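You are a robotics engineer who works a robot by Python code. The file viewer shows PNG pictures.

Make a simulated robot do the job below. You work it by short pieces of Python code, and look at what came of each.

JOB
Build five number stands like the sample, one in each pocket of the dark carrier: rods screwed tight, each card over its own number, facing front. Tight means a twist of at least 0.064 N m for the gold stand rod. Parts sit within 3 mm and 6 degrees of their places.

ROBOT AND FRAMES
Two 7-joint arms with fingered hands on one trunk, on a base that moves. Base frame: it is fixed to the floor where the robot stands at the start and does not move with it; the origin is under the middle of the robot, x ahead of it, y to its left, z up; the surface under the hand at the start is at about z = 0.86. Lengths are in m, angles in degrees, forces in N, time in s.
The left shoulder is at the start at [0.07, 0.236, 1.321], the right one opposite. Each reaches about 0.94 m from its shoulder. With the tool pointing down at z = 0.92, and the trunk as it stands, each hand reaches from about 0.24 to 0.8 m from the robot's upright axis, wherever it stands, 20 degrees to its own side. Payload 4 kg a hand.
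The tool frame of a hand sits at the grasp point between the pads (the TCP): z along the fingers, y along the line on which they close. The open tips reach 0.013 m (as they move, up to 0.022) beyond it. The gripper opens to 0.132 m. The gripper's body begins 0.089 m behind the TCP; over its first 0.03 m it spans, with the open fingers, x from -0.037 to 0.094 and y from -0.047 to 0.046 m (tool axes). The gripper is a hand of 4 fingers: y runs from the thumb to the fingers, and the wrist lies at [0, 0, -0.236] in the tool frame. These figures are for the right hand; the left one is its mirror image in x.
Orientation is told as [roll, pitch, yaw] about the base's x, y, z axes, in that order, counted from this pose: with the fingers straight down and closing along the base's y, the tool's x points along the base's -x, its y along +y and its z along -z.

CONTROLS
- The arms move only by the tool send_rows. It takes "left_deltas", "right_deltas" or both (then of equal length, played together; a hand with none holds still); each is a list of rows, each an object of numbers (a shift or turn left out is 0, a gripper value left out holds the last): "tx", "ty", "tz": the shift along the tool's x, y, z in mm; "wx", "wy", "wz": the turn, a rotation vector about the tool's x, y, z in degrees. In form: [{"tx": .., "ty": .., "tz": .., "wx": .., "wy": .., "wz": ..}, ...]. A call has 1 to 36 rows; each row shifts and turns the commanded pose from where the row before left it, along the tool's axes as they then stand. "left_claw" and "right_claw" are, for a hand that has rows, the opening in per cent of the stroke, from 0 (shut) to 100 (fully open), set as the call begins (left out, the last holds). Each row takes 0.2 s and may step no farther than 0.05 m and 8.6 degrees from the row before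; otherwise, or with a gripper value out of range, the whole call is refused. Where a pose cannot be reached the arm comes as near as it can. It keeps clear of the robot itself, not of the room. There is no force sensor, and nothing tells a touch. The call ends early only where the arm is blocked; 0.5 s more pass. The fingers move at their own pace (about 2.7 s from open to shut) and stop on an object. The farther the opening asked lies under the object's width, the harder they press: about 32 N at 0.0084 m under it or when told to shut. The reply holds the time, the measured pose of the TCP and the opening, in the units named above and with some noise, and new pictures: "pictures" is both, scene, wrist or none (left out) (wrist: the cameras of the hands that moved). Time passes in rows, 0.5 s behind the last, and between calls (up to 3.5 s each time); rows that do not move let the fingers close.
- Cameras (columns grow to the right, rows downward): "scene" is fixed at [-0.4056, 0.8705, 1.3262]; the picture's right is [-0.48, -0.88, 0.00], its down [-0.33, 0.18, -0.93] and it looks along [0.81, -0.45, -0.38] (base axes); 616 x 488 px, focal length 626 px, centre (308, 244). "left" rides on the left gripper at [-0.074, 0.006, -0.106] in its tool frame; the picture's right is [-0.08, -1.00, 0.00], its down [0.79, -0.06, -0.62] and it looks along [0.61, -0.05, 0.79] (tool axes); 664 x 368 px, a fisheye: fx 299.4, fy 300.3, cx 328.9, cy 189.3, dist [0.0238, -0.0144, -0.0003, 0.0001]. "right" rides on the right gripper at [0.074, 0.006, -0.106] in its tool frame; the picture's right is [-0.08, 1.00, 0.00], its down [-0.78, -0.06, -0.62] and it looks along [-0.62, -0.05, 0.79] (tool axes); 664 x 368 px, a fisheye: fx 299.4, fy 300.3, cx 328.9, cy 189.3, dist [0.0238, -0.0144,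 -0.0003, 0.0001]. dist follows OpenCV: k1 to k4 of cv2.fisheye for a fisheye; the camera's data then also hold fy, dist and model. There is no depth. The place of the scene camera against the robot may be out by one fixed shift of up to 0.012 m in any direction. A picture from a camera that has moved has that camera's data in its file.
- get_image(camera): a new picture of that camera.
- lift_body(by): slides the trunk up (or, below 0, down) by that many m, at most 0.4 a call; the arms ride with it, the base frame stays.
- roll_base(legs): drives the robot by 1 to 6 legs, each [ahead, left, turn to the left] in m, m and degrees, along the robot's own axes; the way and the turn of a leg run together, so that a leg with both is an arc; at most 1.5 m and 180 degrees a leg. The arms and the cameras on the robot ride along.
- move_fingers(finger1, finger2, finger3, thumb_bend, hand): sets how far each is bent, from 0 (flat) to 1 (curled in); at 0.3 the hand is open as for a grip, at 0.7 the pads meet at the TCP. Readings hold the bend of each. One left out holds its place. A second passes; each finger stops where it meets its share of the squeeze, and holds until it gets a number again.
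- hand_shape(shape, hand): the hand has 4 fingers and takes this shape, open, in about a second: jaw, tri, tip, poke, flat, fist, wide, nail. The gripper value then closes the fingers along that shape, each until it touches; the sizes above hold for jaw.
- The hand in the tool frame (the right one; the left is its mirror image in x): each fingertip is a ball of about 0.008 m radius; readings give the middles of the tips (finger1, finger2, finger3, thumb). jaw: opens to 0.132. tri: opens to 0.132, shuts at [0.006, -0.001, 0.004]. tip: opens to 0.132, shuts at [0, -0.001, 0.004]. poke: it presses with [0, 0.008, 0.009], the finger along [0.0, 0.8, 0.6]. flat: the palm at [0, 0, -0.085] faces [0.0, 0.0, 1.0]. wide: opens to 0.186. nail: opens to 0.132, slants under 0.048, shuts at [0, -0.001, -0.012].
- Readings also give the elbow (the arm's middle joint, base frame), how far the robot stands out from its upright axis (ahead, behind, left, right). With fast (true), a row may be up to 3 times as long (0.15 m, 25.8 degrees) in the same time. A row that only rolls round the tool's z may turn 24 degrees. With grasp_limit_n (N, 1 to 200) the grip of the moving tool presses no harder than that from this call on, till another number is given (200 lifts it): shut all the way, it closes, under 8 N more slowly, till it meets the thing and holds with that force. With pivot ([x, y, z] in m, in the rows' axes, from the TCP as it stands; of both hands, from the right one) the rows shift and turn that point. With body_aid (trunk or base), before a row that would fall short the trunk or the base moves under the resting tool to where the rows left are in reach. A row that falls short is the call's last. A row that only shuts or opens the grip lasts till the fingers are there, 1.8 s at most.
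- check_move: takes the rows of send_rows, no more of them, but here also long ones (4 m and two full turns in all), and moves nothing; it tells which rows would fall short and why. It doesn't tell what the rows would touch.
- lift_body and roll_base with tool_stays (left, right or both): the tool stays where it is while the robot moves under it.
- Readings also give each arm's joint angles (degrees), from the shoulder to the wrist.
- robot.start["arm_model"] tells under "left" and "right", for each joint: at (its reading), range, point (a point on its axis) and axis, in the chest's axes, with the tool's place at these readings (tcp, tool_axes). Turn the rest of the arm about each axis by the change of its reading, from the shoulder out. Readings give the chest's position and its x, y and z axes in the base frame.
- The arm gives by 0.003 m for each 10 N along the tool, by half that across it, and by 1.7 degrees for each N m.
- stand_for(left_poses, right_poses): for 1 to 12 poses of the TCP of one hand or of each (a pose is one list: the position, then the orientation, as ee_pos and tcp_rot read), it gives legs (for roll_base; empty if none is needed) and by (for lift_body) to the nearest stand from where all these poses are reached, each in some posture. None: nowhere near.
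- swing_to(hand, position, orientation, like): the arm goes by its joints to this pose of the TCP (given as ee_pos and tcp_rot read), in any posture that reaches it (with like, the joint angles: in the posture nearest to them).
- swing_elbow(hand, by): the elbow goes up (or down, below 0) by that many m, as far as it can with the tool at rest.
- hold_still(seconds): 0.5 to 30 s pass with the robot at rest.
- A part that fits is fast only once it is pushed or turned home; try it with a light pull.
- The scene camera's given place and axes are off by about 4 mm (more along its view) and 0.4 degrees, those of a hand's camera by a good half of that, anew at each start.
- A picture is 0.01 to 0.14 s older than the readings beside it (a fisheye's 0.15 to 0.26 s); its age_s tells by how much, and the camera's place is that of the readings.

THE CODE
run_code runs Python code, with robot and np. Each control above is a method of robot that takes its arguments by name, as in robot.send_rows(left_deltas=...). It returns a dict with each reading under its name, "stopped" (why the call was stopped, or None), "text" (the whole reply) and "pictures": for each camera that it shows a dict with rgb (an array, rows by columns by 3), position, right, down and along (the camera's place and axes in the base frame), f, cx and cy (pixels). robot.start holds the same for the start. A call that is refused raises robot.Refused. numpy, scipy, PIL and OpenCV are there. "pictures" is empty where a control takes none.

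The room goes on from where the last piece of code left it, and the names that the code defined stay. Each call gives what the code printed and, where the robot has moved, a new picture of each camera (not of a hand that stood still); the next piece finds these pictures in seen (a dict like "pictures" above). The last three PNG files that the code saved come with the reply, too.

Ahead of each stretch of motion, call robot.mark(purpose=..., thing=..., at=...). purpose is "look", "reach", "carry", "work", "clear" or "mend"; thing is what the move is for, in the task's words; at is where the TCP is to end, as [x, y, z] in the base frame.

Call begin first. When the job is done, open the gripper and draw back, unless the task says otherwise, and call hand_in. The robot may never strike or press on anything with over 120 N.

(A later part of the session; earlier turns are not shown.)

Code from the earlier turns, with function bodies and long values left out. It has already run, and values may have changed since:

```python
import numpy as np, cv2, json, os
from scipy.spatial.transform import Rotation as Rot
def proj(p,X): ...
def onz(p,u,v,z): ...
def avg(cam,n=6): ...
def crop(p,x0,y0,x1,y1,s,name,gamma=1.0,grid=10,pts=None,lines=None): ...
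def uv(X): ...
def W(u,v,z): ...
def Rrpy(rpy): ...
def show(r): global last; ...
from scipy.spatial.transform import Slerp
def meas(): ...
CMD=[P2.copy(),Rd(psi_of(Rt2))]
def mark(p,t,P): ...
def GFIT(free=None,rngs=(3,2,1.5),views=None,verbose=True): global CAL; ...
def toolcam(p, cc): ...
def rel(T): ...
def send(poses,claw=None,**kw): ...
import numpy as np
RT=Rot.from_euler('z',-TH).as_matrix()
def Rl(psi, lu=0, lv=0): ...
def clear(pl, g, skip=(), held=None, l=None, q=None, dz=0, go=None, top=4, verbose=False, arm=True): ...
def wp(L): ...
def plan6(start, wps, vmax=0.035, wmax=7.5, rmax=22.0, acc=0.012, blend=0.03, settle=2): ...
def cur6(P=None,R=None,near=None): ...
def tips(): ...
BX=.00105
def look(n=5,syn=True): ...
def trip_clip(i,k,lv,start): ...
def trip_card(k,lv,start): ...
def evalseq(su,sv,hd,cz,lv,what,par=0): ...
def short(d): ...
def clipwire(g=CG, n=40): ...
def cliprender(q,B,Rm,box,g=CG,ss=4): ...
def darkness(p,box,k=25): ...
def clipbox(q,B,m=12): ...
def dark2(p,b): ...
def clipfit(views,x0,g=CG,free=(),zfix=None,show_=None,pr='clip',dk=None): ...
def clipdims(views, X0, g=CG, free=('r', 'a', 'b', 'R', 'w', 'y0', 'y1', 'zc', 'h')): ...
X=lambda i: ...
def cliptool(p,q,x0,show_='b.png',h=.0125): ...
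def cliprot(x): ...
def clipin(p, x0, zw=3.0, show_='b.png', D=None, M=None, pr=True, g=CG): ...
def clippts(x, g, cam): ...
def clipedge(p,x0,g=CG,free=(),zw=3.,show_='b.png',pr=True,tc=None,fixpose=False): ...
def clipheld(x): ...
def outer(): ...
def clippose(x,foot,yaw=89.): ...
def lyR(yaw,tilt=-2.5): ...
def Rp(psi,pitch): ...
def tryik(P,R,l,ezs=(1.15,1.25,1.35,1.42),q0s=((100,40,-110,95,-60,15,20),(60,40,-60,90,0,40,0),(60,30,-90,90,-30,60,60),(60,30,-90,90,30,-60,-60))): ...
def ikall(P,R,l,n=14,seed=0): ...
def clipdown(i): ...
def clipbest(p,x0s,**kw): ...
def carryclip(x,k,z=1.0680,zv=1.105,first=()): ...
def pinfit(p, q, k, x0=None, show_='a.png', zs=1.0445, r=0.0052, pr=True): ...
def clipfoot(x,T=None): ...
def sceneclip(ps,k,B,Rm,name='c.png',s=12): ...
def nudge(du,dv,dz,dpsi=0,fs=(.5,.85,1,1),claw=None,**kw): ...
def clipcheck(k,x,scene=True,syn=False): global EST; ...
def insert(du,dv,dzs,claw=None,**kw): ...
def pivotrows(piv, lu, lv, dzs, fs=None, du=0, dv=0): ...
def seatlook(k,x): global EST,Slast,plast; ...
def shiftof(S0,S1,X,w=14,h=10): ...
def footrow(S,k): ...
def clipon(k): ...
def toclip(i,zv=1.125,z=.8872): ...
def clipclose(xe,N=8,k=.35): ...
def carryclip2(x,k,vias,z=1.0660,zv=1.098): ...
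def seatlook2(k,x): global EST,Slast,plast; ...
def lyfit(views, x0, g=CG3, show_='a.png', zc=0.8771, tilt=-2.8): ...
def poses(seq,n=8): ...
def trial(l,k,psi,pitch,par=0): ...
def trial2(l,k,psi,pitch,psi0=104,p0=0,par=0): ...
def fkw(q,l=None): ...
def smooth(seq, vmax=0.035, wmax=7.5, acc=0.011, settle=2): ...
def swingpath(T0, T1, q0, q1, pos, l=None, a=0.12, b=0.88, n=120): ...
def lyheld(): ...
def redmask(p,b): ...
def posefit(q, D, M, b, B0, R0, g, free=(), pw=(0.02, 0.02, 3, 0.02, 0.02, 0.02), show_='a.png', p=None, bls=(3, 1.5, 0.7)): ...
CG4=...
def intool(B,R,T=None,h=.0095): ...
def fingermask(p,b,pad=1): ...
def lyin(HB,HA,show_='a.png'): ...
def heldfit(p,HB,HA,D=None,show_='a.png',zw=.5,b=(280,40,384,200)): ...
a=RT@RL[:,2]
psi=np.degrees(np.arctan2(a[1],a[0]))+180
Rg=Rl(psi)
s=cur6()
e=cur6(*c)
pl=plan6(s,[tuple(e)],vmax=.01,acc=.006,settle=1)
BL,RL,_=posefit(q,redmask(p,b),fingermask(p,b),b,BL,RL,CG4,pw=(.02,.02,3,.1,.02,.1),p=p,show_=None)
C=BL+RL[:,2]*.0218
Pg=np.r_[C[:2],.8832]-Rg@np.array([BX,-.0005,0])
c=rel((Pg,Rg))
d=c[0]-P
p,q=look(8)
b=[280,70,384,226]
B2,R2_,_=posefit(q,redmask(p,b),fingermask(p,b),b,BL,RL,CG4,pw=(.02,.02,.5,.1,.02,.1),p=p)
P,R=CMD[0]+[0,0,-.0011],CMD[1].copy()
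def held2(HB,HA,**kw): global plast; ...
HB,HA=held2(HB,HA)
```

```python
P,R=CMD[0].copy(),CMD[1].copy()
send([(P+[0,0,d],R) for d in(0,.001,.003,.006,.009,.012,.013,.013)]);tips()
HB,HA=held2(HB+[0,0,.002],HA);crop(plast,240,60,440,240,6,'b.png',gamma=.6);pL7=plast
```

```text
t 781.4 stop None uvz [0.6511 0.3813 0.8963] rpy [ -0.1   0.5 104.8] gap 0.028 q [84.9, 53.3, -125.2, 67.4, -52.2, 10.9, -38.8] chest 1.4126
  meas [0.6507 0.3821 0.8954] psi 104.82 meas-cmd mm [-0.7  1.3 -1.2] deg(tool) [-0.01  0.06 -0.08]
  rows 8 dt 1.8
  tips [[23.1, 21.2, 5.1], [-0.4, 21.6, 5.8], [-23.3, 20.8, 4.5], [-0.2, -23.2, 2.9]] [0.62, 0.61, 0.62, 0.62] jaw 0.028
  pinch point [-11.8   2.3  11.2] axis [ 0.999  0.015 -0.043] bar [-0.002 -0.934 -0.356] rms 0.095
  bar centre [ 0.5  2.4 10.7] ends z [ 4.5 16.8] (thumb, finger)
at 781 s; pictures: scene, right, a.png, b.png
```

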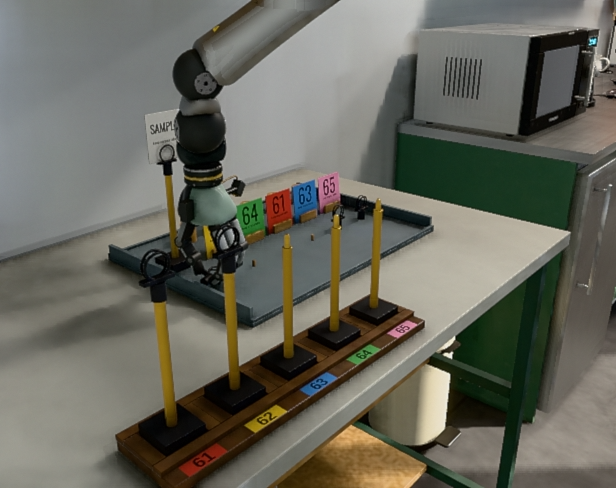

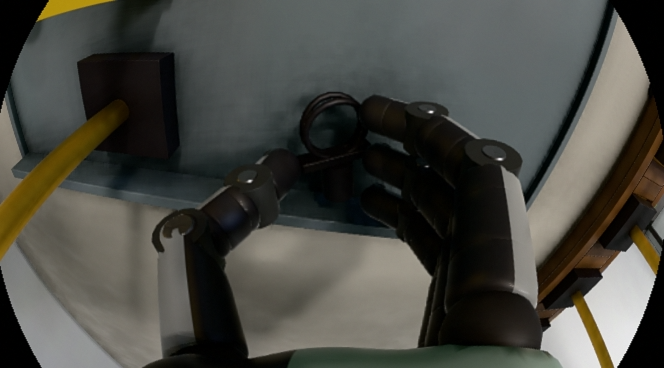

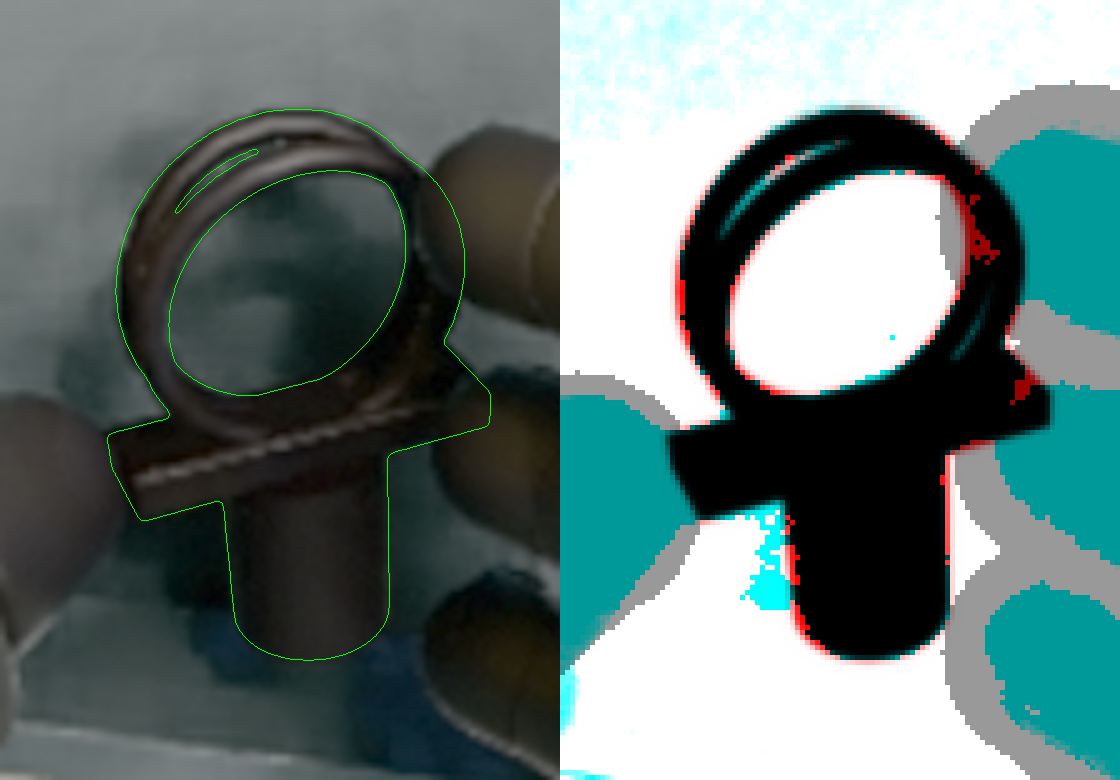

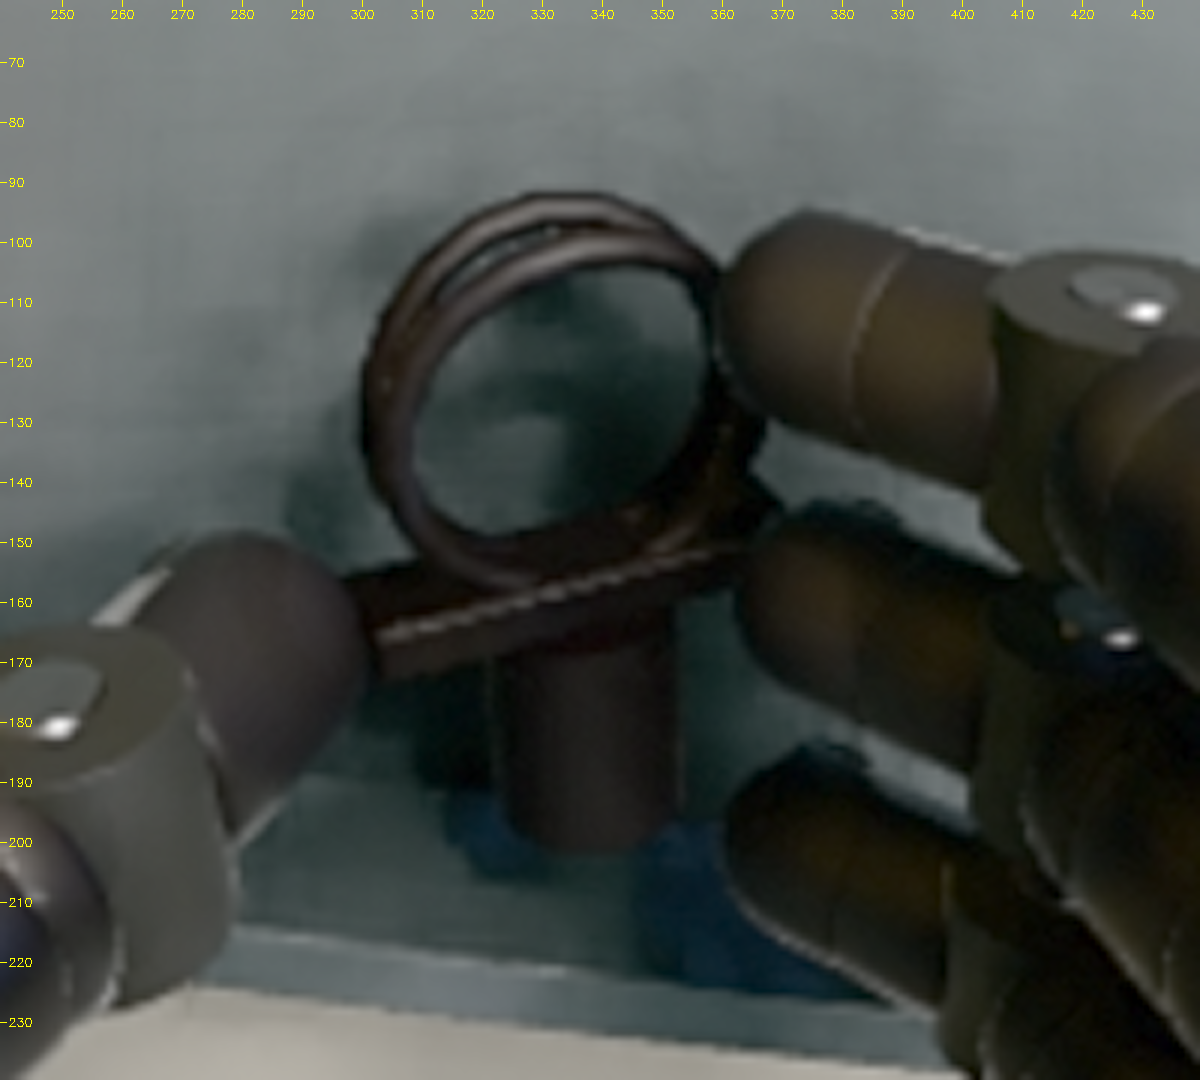

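```python
P,R=CMD[0].copy(),CMD[1].copy();d=W(-.006,-.028,-.0095)
send([(P+d*[f,f,g],R) for f,g in[(.08,.1),(.28,.25),(.55,.45),(.8,.65),(.96,.85),(1,1)]]);tips()
P=CMD[0].copy();send([(P+[0,0,z],R) for z in(0,0,.002,.009,.018,.024,.026)],45,grasp_limit_n=15);tips()
p,q=look(8);pL8,qL8=p,q;crop(p,240,40,440,220,6,'b.png',gamma=.6)
b=[280,50,384,196];BL,RL,_=posefit(q,redmask(p,b),fingermask(p,b),b,BL+W(-.007,-.028,0),RL,CG4,pw=(.02,.02,3,.1,.02,.1),p=p)
```

```text
t 783.1 stop None uvz [0.6461 0.3529 0.8879] rpy [ -0.1   0.5 104.8] gap 0.0304 q [83.4, 57.7, -123.3, 70.5, -52.1, 8.4, -40.9] chest 1.4092
  meas [0.6445 0.3533 0.8861] psi 104.74 meas-cmd mm [-0.7  0.3 -0.7] deg(tool) [-0.09  0.12  0.01]
  rows 6 dt 1.7
  tips [[22.8, 22.6, 5.2], [-0.5, 22.7, 4.3], [-23.5, 22.3, 4.8], [-0.4, -24.3, 3.5]] [0.62, 0.61, 0.62, 0.61] jaw 0.0304
t 785.4 stop None uvz [0.6448 0.3537 0.9143] rpy [ -0.1   0.5 104.8] gap 0.0589 q [86.9, 59.9, -122.6, 73.7, -55.7, 7.5, -41.0] chest 1.4092
  meas [0.6458 0.3536 0.9133] psi 104.72 meas-cmd mm [0.6 0.5 0.4] deg(tool) [-0.01  0.01  0.04]
  rows 7 dt 2.3
  tips [[22.8, 36.5, 5.1], [-0.1, 37.2, 5.2], [-23.6, 37.7, 5.0], [-0.7, -39.4, 2.9]] [0.52, 0.52, 0.53, 0.52] jaw 0.0589
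  foot [0.6417 0.3791 0.8842] axis [ 0.157 -0.914 -0.375] bar [ 0.982  0.184 -0.038] {} rms 0.437
at 785 s; pictures: scene, right, b.png, a.png
```

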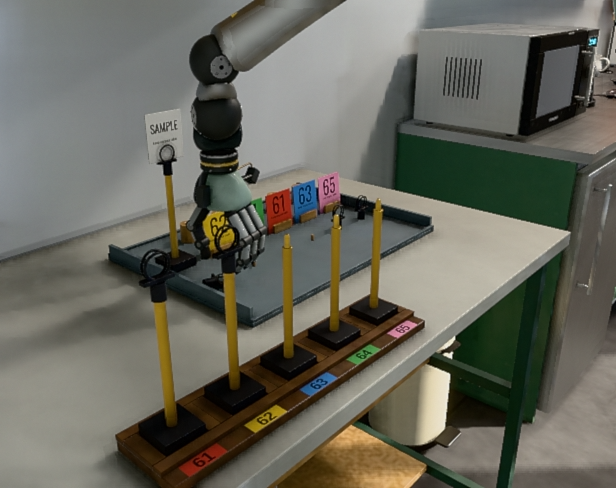

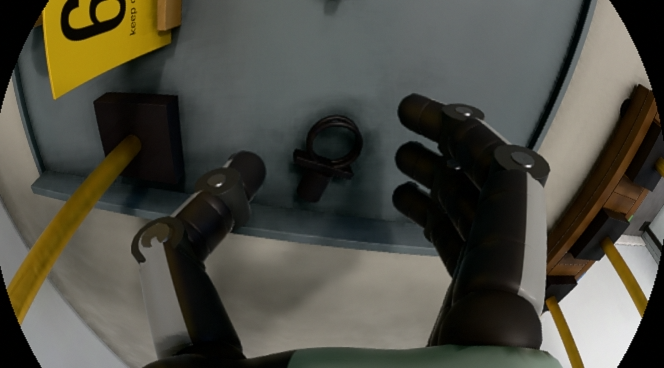

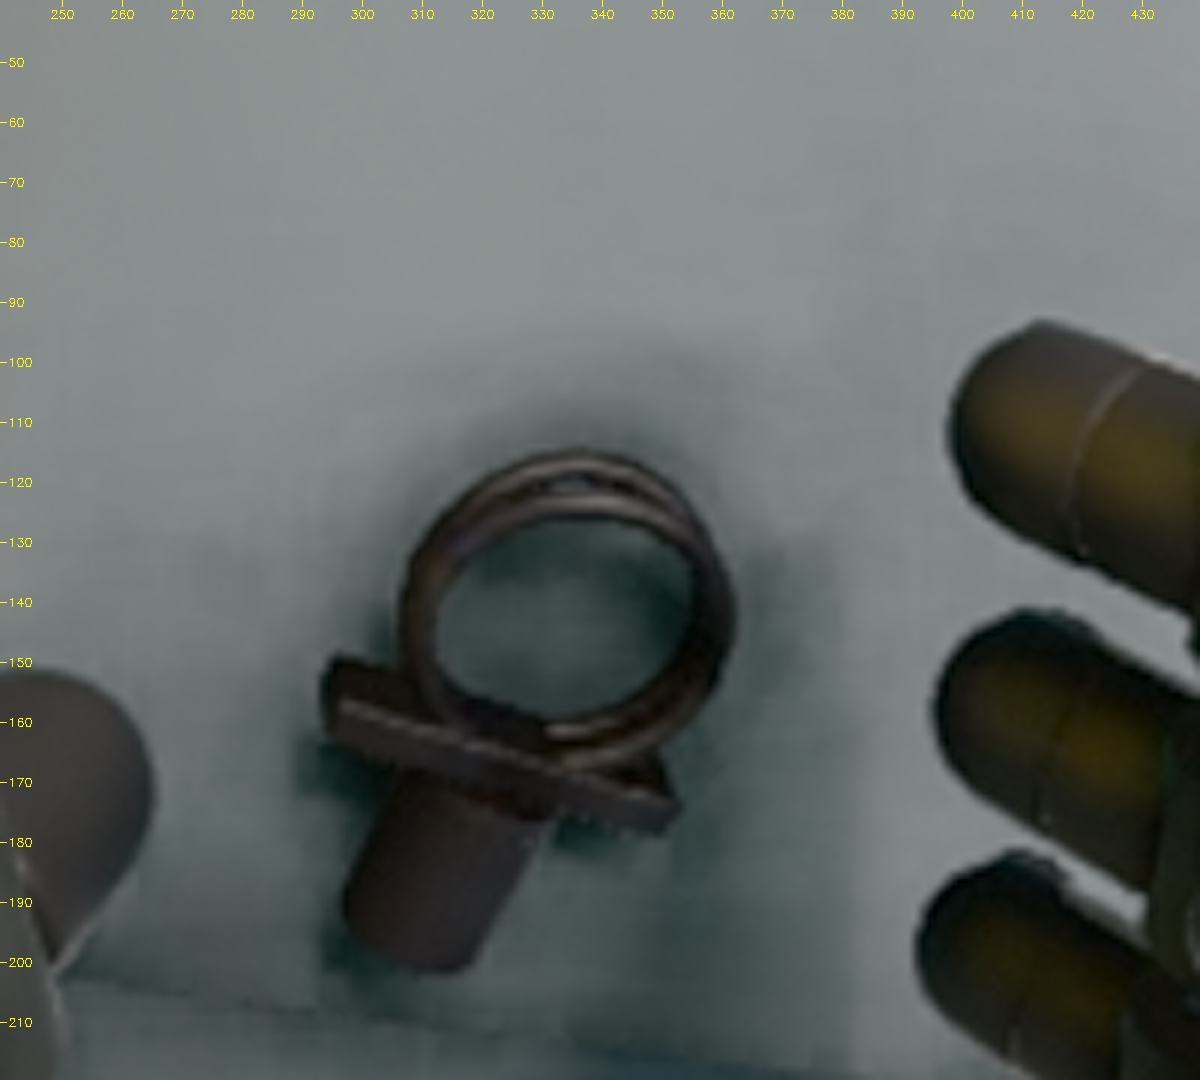

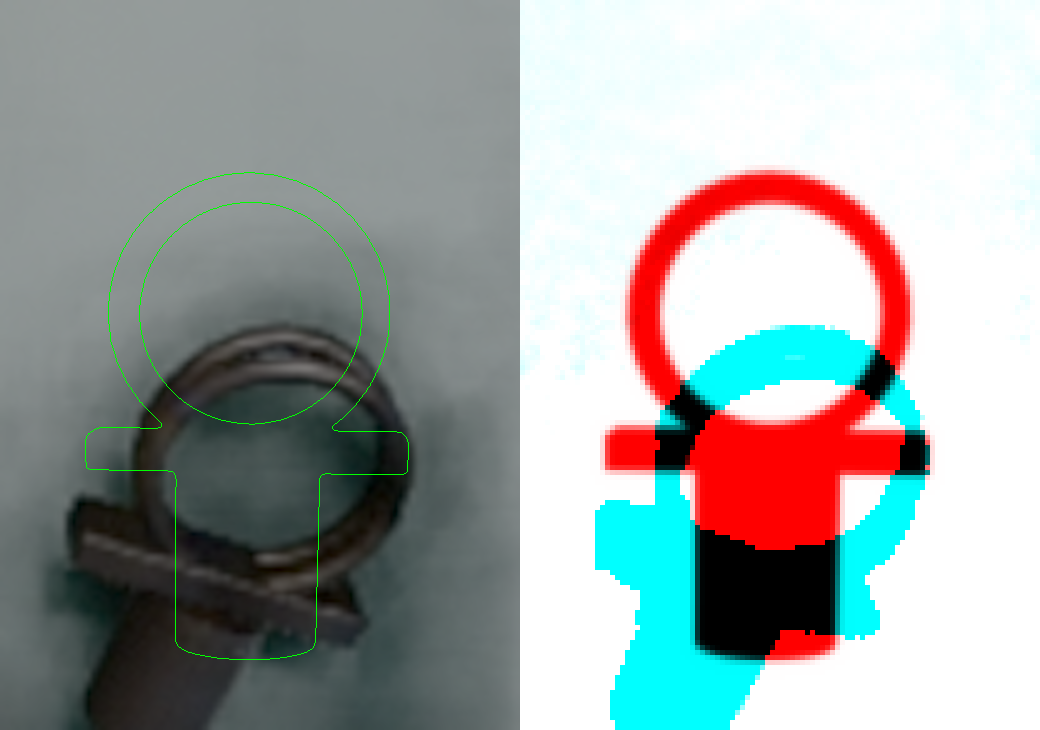

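```python
f_,r_=onz(q,309,194,.877),onz(q,334,141,.876);a=RT@(r_-f_);yw=np.degrees(np.arctan2(a[1],a[0]));print(uv(f_),yw)
b=[280,100,384,215];BL,RL,_=posefit(q,redmask(p,b),fingermask(p,b),b,np.r_[f_[:2],.8773],lyR(yw,-1.7),CG4,pw=(.02,.02,3,.1,.02,.1),p=p)
C=BL+RL[:,2]*.0098;a=RT@RL[:,2];psi=np.degrees(np.arctan2(a[1],a[0]))+180;print(uv(C),psi)
print('wall foot',[uv(onz(q,*px,.870)) for px in[(262,204),(330,213)]])
```

```text
[0.6506 0.3984 0.877 ] -102.09827557860277
  foot [0.6511 0.3965 0.8782] axis [-0.245 -0.967 -0.07 ] bar [ 0.96  -0.252  0.118] {} rms 0.079
[0.6487 0.3871 0.8776] 75.76106206436461
wall foot [array([0.6805, 0.4186, 0.87  ]), array([0.6337, 0.4179, 0.87  ])]
at 785 s; pictures: a.png
```

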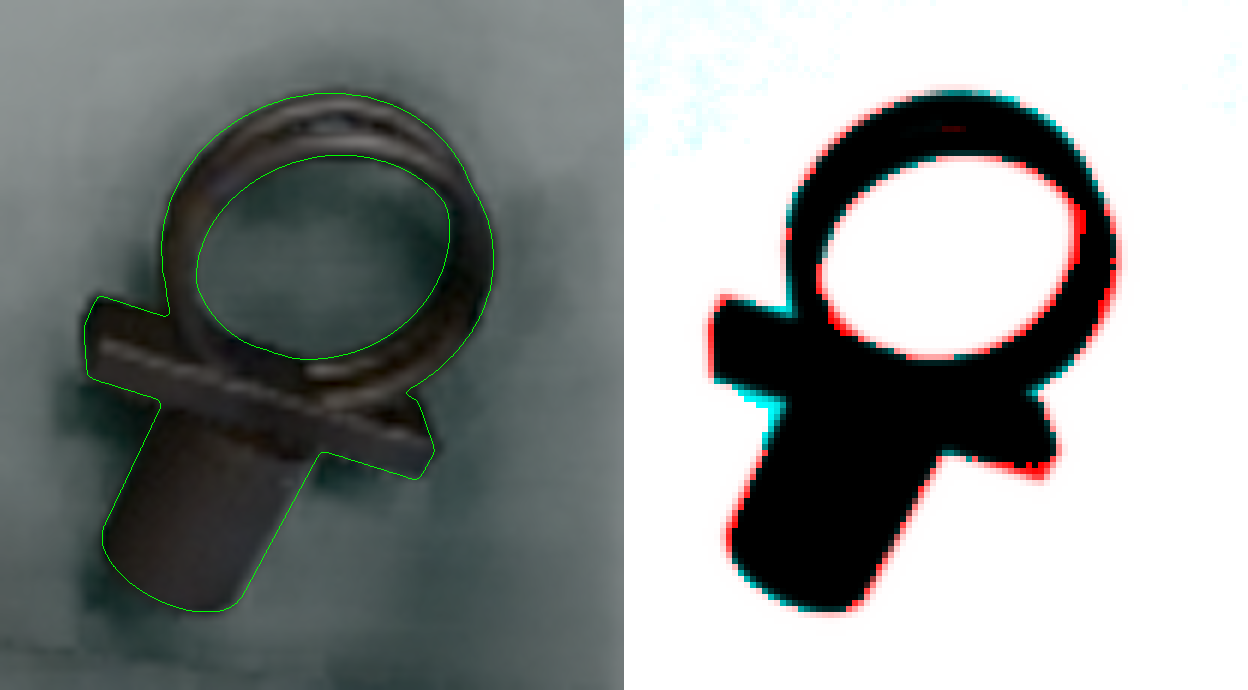

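```python
Cr=BL+RL[:,2]*.0375;th=np.array(last['right_fingertips'][3]);Rg=EST[1];Pg=np.r_[Cr[:2],0]-Rg@(th+[BX,.0005,0]);Pg[2]=.8855;print(uv(Cr),uv(Pg))
c=rel((Pg,Rg));s=cur6();e=cur6(*c);mark('mend','clip',Pg+W(.006,-.042,0))
pl=plan6(s,[(e[0],e[1],s[2]-.003,*e[3:]),tuple(e)],vmax=.016,acc=.007,blend=.008)
clear(pl,.059,arm=False,top=4)
send(pl);tips();p,q=look(8);crop(p,180,90,400,260,5,'b.png',gamma=.6);print(cur6(*EST),cur6())
```

```text
[0.6419 0.3603 0.8756] [0.6042 0.3507 0.8855]
  gaps: trayfloor 3 (f3 at [0.604 0.35  0.885]); table 9 (f3 at [0.604 0.35  0.885]); lip 36 (f3 at [0.604 0.35  0.885]); traywallL 44 (thumb at [0.604 0.35  0.885]); shelf 299 (wrist at [0.642 0.353 0.913])
t 787.2 stop None uvz [0.6029 0.35   0.8853] rpy [ -0.1   0.5 104.8] gap 0.0587 q [83.4, 61.9, -121.8, 81.0, -52.5, 2.1, -36.8] chest 1.4092
  meas [0.6052 0.3521 0.886 ] psi 104.72 meas-cmd mm [1.1 1.8 1.2] deg(tool) [-0.01  0.03  0.03]
  rows 9 dt 1.8
  tips [[22.8, 36.5, 5.1], [-0.1, 37.2, 5.2], [-23.6, 37.7, 5.0], [-0.7, -39.4, 2.9]] [0.52, 0.52, 0.53, 0.52] jaw 0.0587
[  0.604    0.351    0.8857 104.7619   0.1939  -0.401 ] [  0.604    0.3505   0.8851 104.7582   0.1777  -0.3403]
at 787 s; pictures: scene, right, b.png
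```

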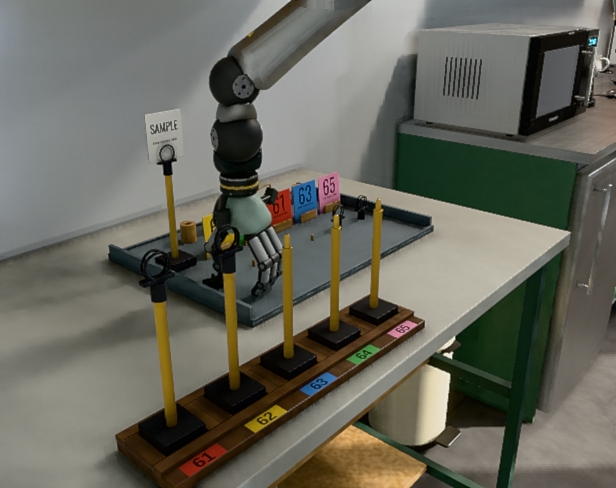

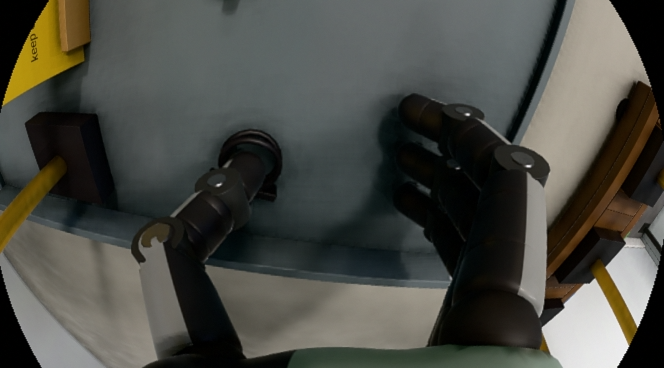

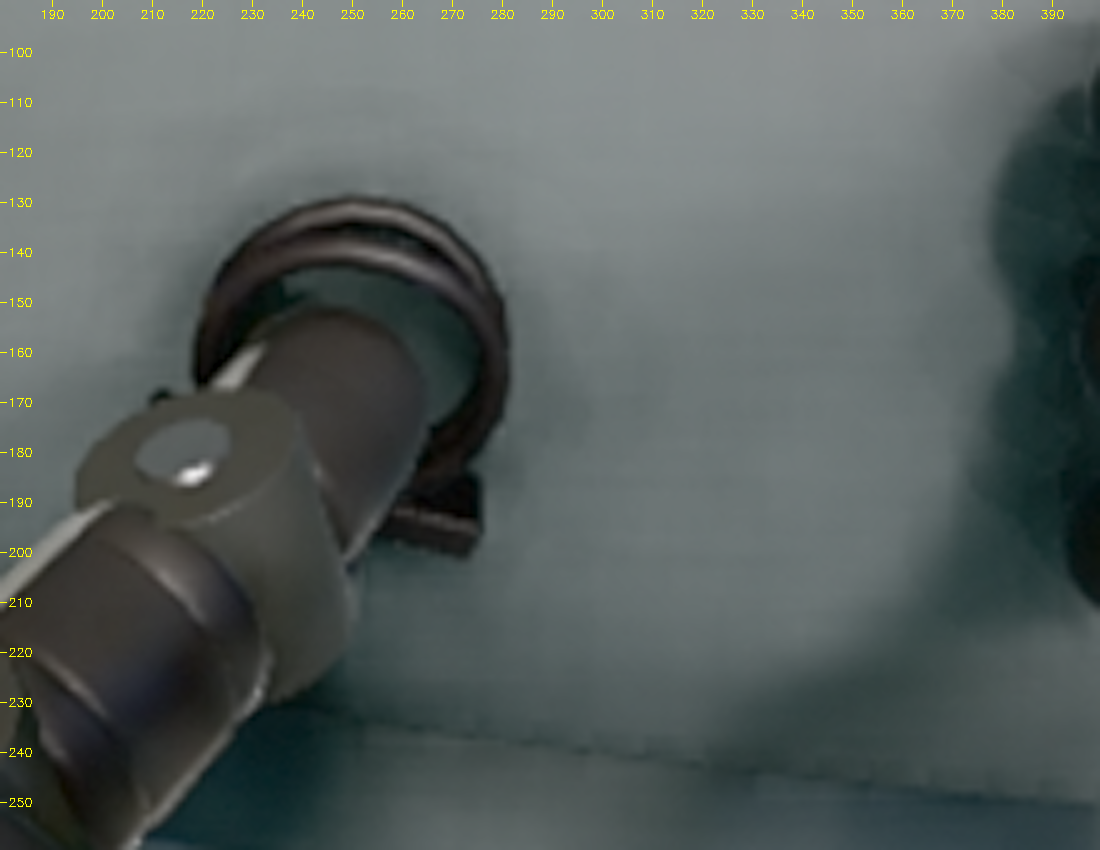

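```python
s=cur6();wps=[(s[0],s[1]-.003,s[2]-.0018,s[3],s[4]-2.0,s[5]-.5),(s[0]+.004,s[1]-.047,s[2]-.0018,s[3],s[4]-2.0,s[5]-.5)]
pl=plan6(s,wps,vmax=.009,acc=.005,blend=.003,settle=1)
T=pl[-1];print('tips z',np.round((T[0]+np.array(last['right_fingertips'])@T[1].T)[:,2],4))
e=np.array(wps[-1]);pl2=plan6(e,[(e[0],e[1]+.003,e[2]+.004,*e[3:]),(e[0],e[1]+.003,e[2]+.022,*e[3:]),(.636,.338,.912,95,0,0)],vmax=.018,acc=.007,blend=.008)
clear(pl+pl2,.059,arm=False,top=4)
send(pl+pl2);p,q=look(8);crop(p,240,40,440,220,6,'b.png',gamma=.6)
```

```text
tips z [0.8796 0.8794 0.8795 0.879 ]
  gaps: trayfloor -0 (thumb at [0.604 0.343 0.883]); table 6 (thumb at [0.604 0.343 0.883]); peg1 24 (thumb at [0.608 0.304 0.883]); lip 36 (f3 at [0.604 0.349 0.884]); shelf 300 (wrist at [0.636 0.338 0.912])
t 790.9 stop None uvz [0.6364 0.3373 0.9121] rpy [ 0.2  0.1 95.3] gap 0.0592 q [85.2, 63.0, -120.1, 76.2, -56.0, 5.6, -32.8] chest 1.4109
  meas [0.6374 0.3392 0.9105] psi 95.22 meas-cmd mm [ 1.4  1.2 -1.5] deg(tool) [-0.1   0.16 -0.22]
  rows 18 dt 3.7
at 791 s; pictures: scene, right, b.png
```

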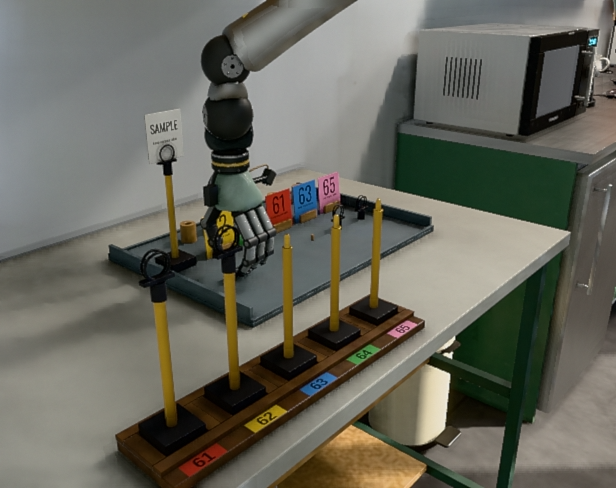

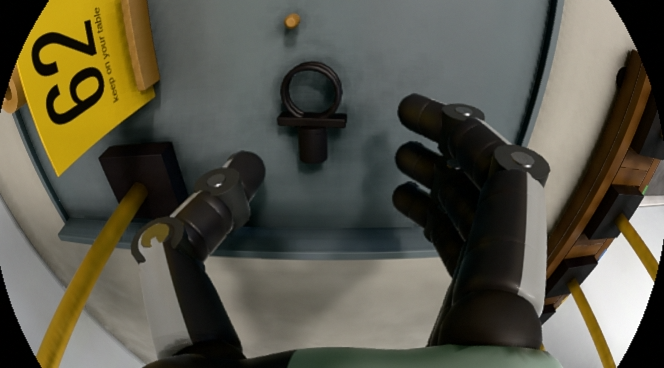

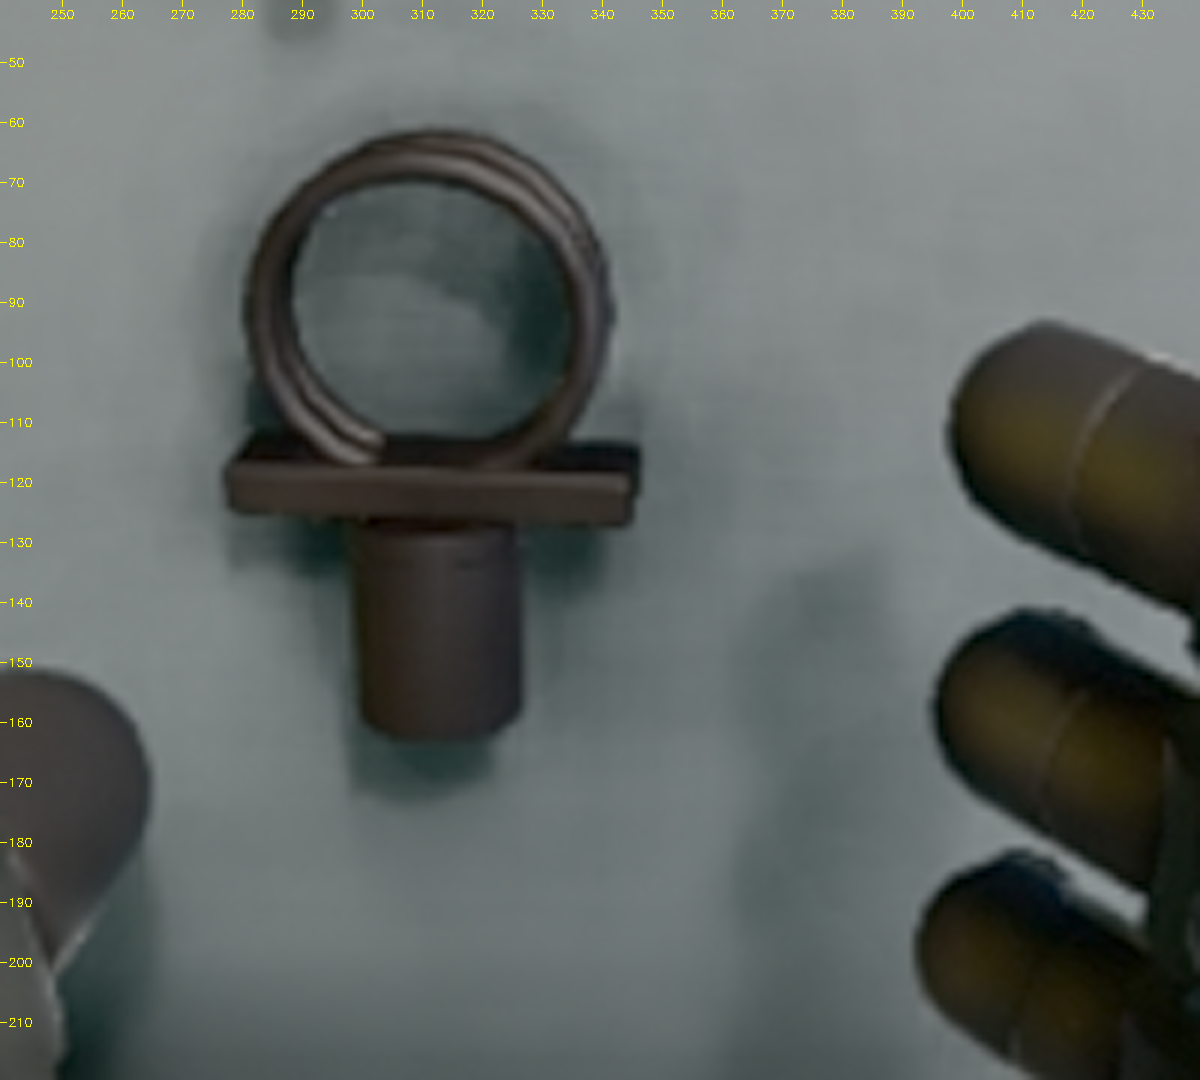

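```python
f_,r_=onz(q,313,155,.877),onz(q,311,90,.876);a=RT@(r_-f_);yw=np.degrees(np.arctan2(a[1],a[0]))
b=[268,50,360,175];BL,RL,_=posefit(q,redmask(p,b),fingermask(p,b),b,np.r_[f_[:2],.8773],lyR(yw,-1.7),CG4,pw=(.02,.02,3,.1,.02,.1),p=p)
C=BL+RL[:,2]*.0095;a=RT@RL[:,2];psi=np.degrees(np.arctan2(a[1],a[0]))+180;print(uv(C),psi)
show(robot.hand_shape(shape='nail',hand='right'));tips()
Rg=Rl(psi);Pg=np.r_[C[:2],.900]-Rg@np.array([BX,-.0005,0]);c=rel((Pg,Rg));P,R=CMD[0].copy(),CMD[1].copy();d=c[0]-P;sl=Slerp([0,1],Rot.from_matrix([R,c[1]]))
send([(P+d*[f,f,f**2],sl(f).as_matrix()) for f in(.03,.1,.2,.33,.47,.61,.74,.85,.93,.98,1)],18,grasp_limit_n=15);tips()
p,q=look(8);crop(p,200,60,460,260,5,'b.png',gamma=.6)
```

```text
foot [0.6462 0.3523 0.8771] axis [ 0.021 -0.999 -0.025] bar [ 0.991  0.024 -0.13 ] {} rms 0.067
[0.6465 0.3428 0.8768] 91.21600943268069
t 791.8 stop None uvz [0.6361 0.3373 0.9121] rpy [ 0.1  0.1 95.4] gap 0.1318 q [85.2, 63.0, -120.1, 76.3, -56.0, 5.6, -32.8] chest 1.4109
  tips [[23.3, 100.7, -10.3], [-0.4, 74.3, 6.0], [-23.0, 99.4, -10.3], [0.1, -75.2, 4.2]] [0.04, 0.3, 0.05, 0.31] nail 0.1318
t 794.5 stop None uvz [0.6454 0.3425 0.8994] rpy [-0.2 -0.3 91.3] gap 0.0249 q [82.7, 60.8, -119.2, 72.1, -54.5, 6.8, -29.8] chest 1.4109
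  meas [0.646 0.342 0.899] psi 91.12 meas-cmd mm [ 0.7 -1.7 -1.5] deg(tool) [ 0.02 -0.01 -0.09]
  rows 11 dt 2.7
  tips [[23.3, 100.7, -10.3], [0.0, 17.9, -11.9], [-23.0, 99.4, -10.3], [0.3, -23.2, -12.8]] [0.03, 0.7, 0.03, 0.5] nail 0.0249
at 795 s; pictures: scene, right, a.png, b.png
```

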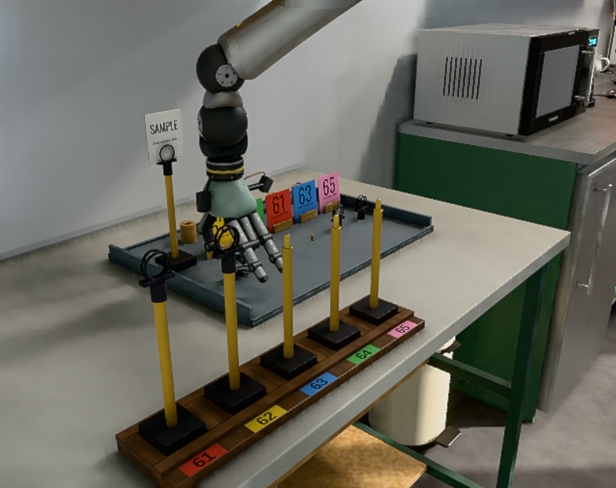

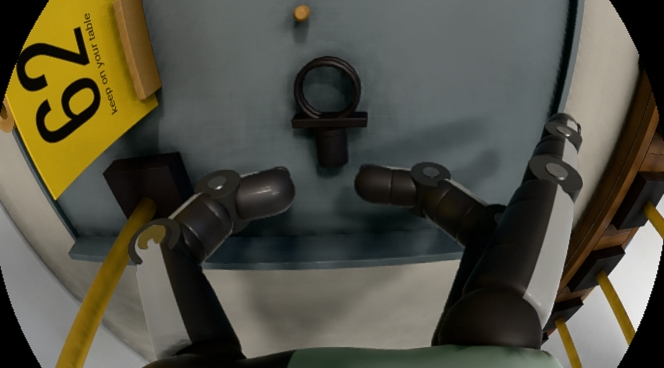

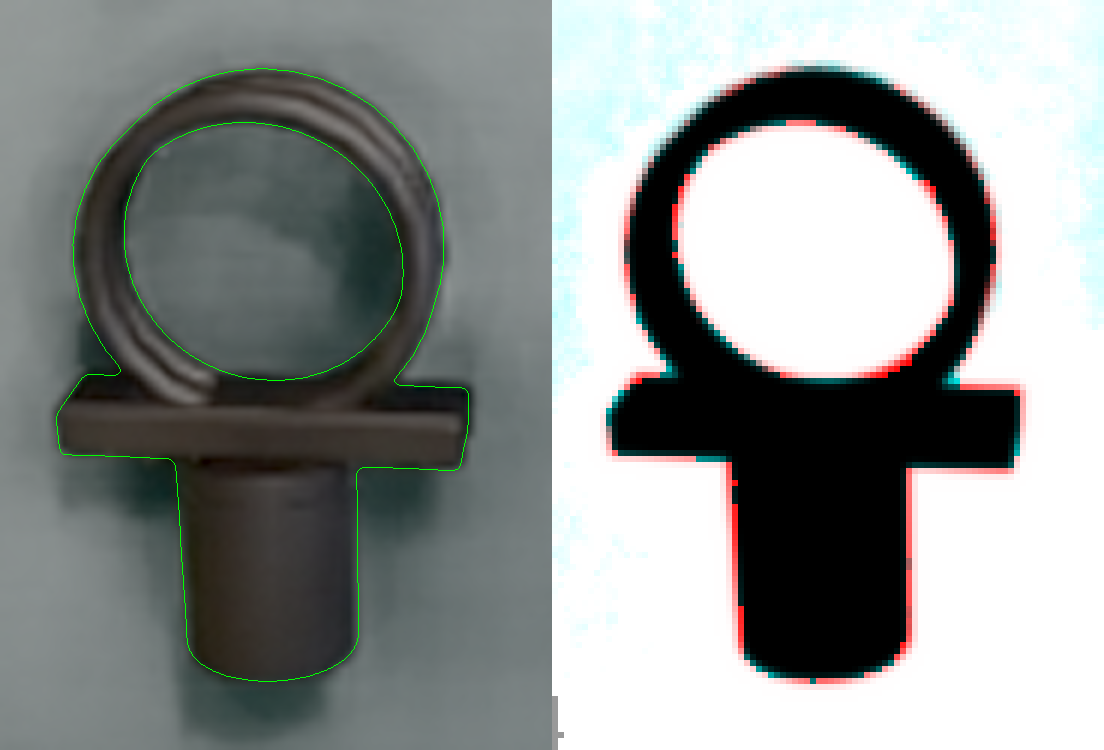

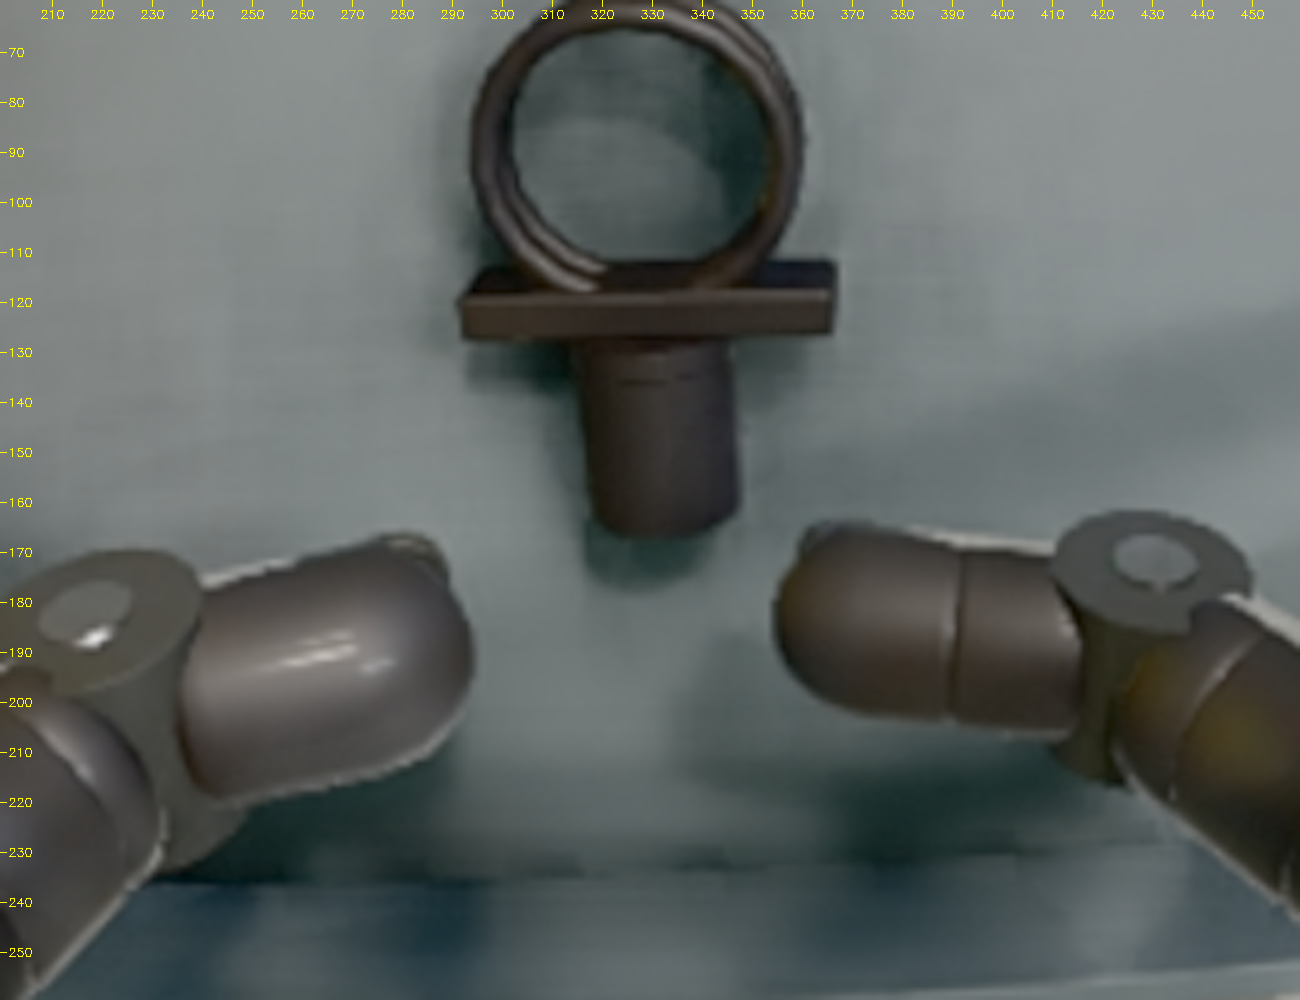

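```python
b=[280,45,376,176];BL,RL,_=posefit(q,redmask(p,b),np.ones((b[3]-b[1],b[2]-b[0]),bool),b,BL,RL,CG4,pw=(.02,.02,3,.1,.02,.1),p=p,show_=None)
C=BL+RL[:,2]*.0090;Pg=np.r_[C[:2],.8672]-Rg@np.array([BX,-.0020,0]);c=rel((Pg,Rg));P,R=CMD[0].copy(),CMD[1].copy();d=c[0]-P;print(uv(Pg),np.round(1000*RT@d,1))
send([(P+d*[min(1,2.5*f),min(1,2.5*f),f],c[1]) for f in(.08,.25,.48,.7,.86,.96,1)]);tips()
p,q=look(8,False);crop(p,200,60,460,260,5,'b.png',gamma=.6);pL9=p
def nailmask(p):
    tc=toolcam(p,CAL['right']);m=np.zeros(p['rgb'].shape[:2],np.uint8);T=np.array(last['right_fingertips'])
    for t,r in((T[1],.009),(T[3],.010)):
        for f in np.linspace(0,1,8):
            X=t+[BX,np.sign(t[1])*.028*f,-.002*f];c=proj(tc,X);cv2.circle(m,(int(round(c[0])),int(round(c[1]))),int(300*r/np.linalg.norm(X-tc['position']))+2,1,-1)
    p['mask']=m>0
def held3(HB,HA,show_='a.png',zw=.5,p=None):
    global plast,EST
    p=p or avg('right',8);nailmask(p);plast=p;Pm,Rm_=meas();EST=((Pm+np.array(last['right_ee_pos']))/2,Rot.from_matrix([Rm_,Rrpy(last['right_tcp_rot'])]).mean().as_matrix())
    return heldfit(p,HB,HA,b=(270,60,392,226),show_=show_,zw=zw)
Pm,Rm_=meas();HB,HA=Rm_.T@(BL-Pm),Rm_.T@RL;HB,HA=held3(HB,HA,p=p);print(cur6(*EST),cur6())
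```

```text
foot [0.6451 0.351  0.8766] axis [ 0.024 -1.    -0.013] bar [ 0.993  0.026 -0.117] {} rms 0.151
[0.6433 0.343  0.8672] [ -2.4   0.7 -32. ]
t 796.3 stop None uvz [0.6432 0.3438 0.8679] rpy [-0.2 -0.3 91.3] gap 0.0234 q [78.1, 58.3, -119.0, 68.6, -50.7, 7.4, -29.7] chest 1.4109
  meas [0.6439 0.3446 0.8676] psi 91.26 meas-cmd mm [ 0.9  0.7 -0.5] deg(tool) [ 0.1  -0.26 -0.17]
  rows 7 dt 1.8
  tips [[23.3, 102.6, -12.0], [0.5, 20.0, -10.6], [-23.9, 99.0, -10.3], [-0.4, -22.0, -11.5]] [0.01, 0.68, 0.04, 0.52] nail 0.0234
  pinch point [ 1.5 -2.7 -7.9] axis [1.    0.003 0.014] bar [ 0.001 -0.993  0.117] rms 0.069
[ 0.6435  0.3442  0.8678 91.2793  0.124   0.2428] [ 0.643   0.344   0.8681 91.0927 -0.0403 -0.0758]
at 796 s; pictures: scene, right, b.png, a.png
```

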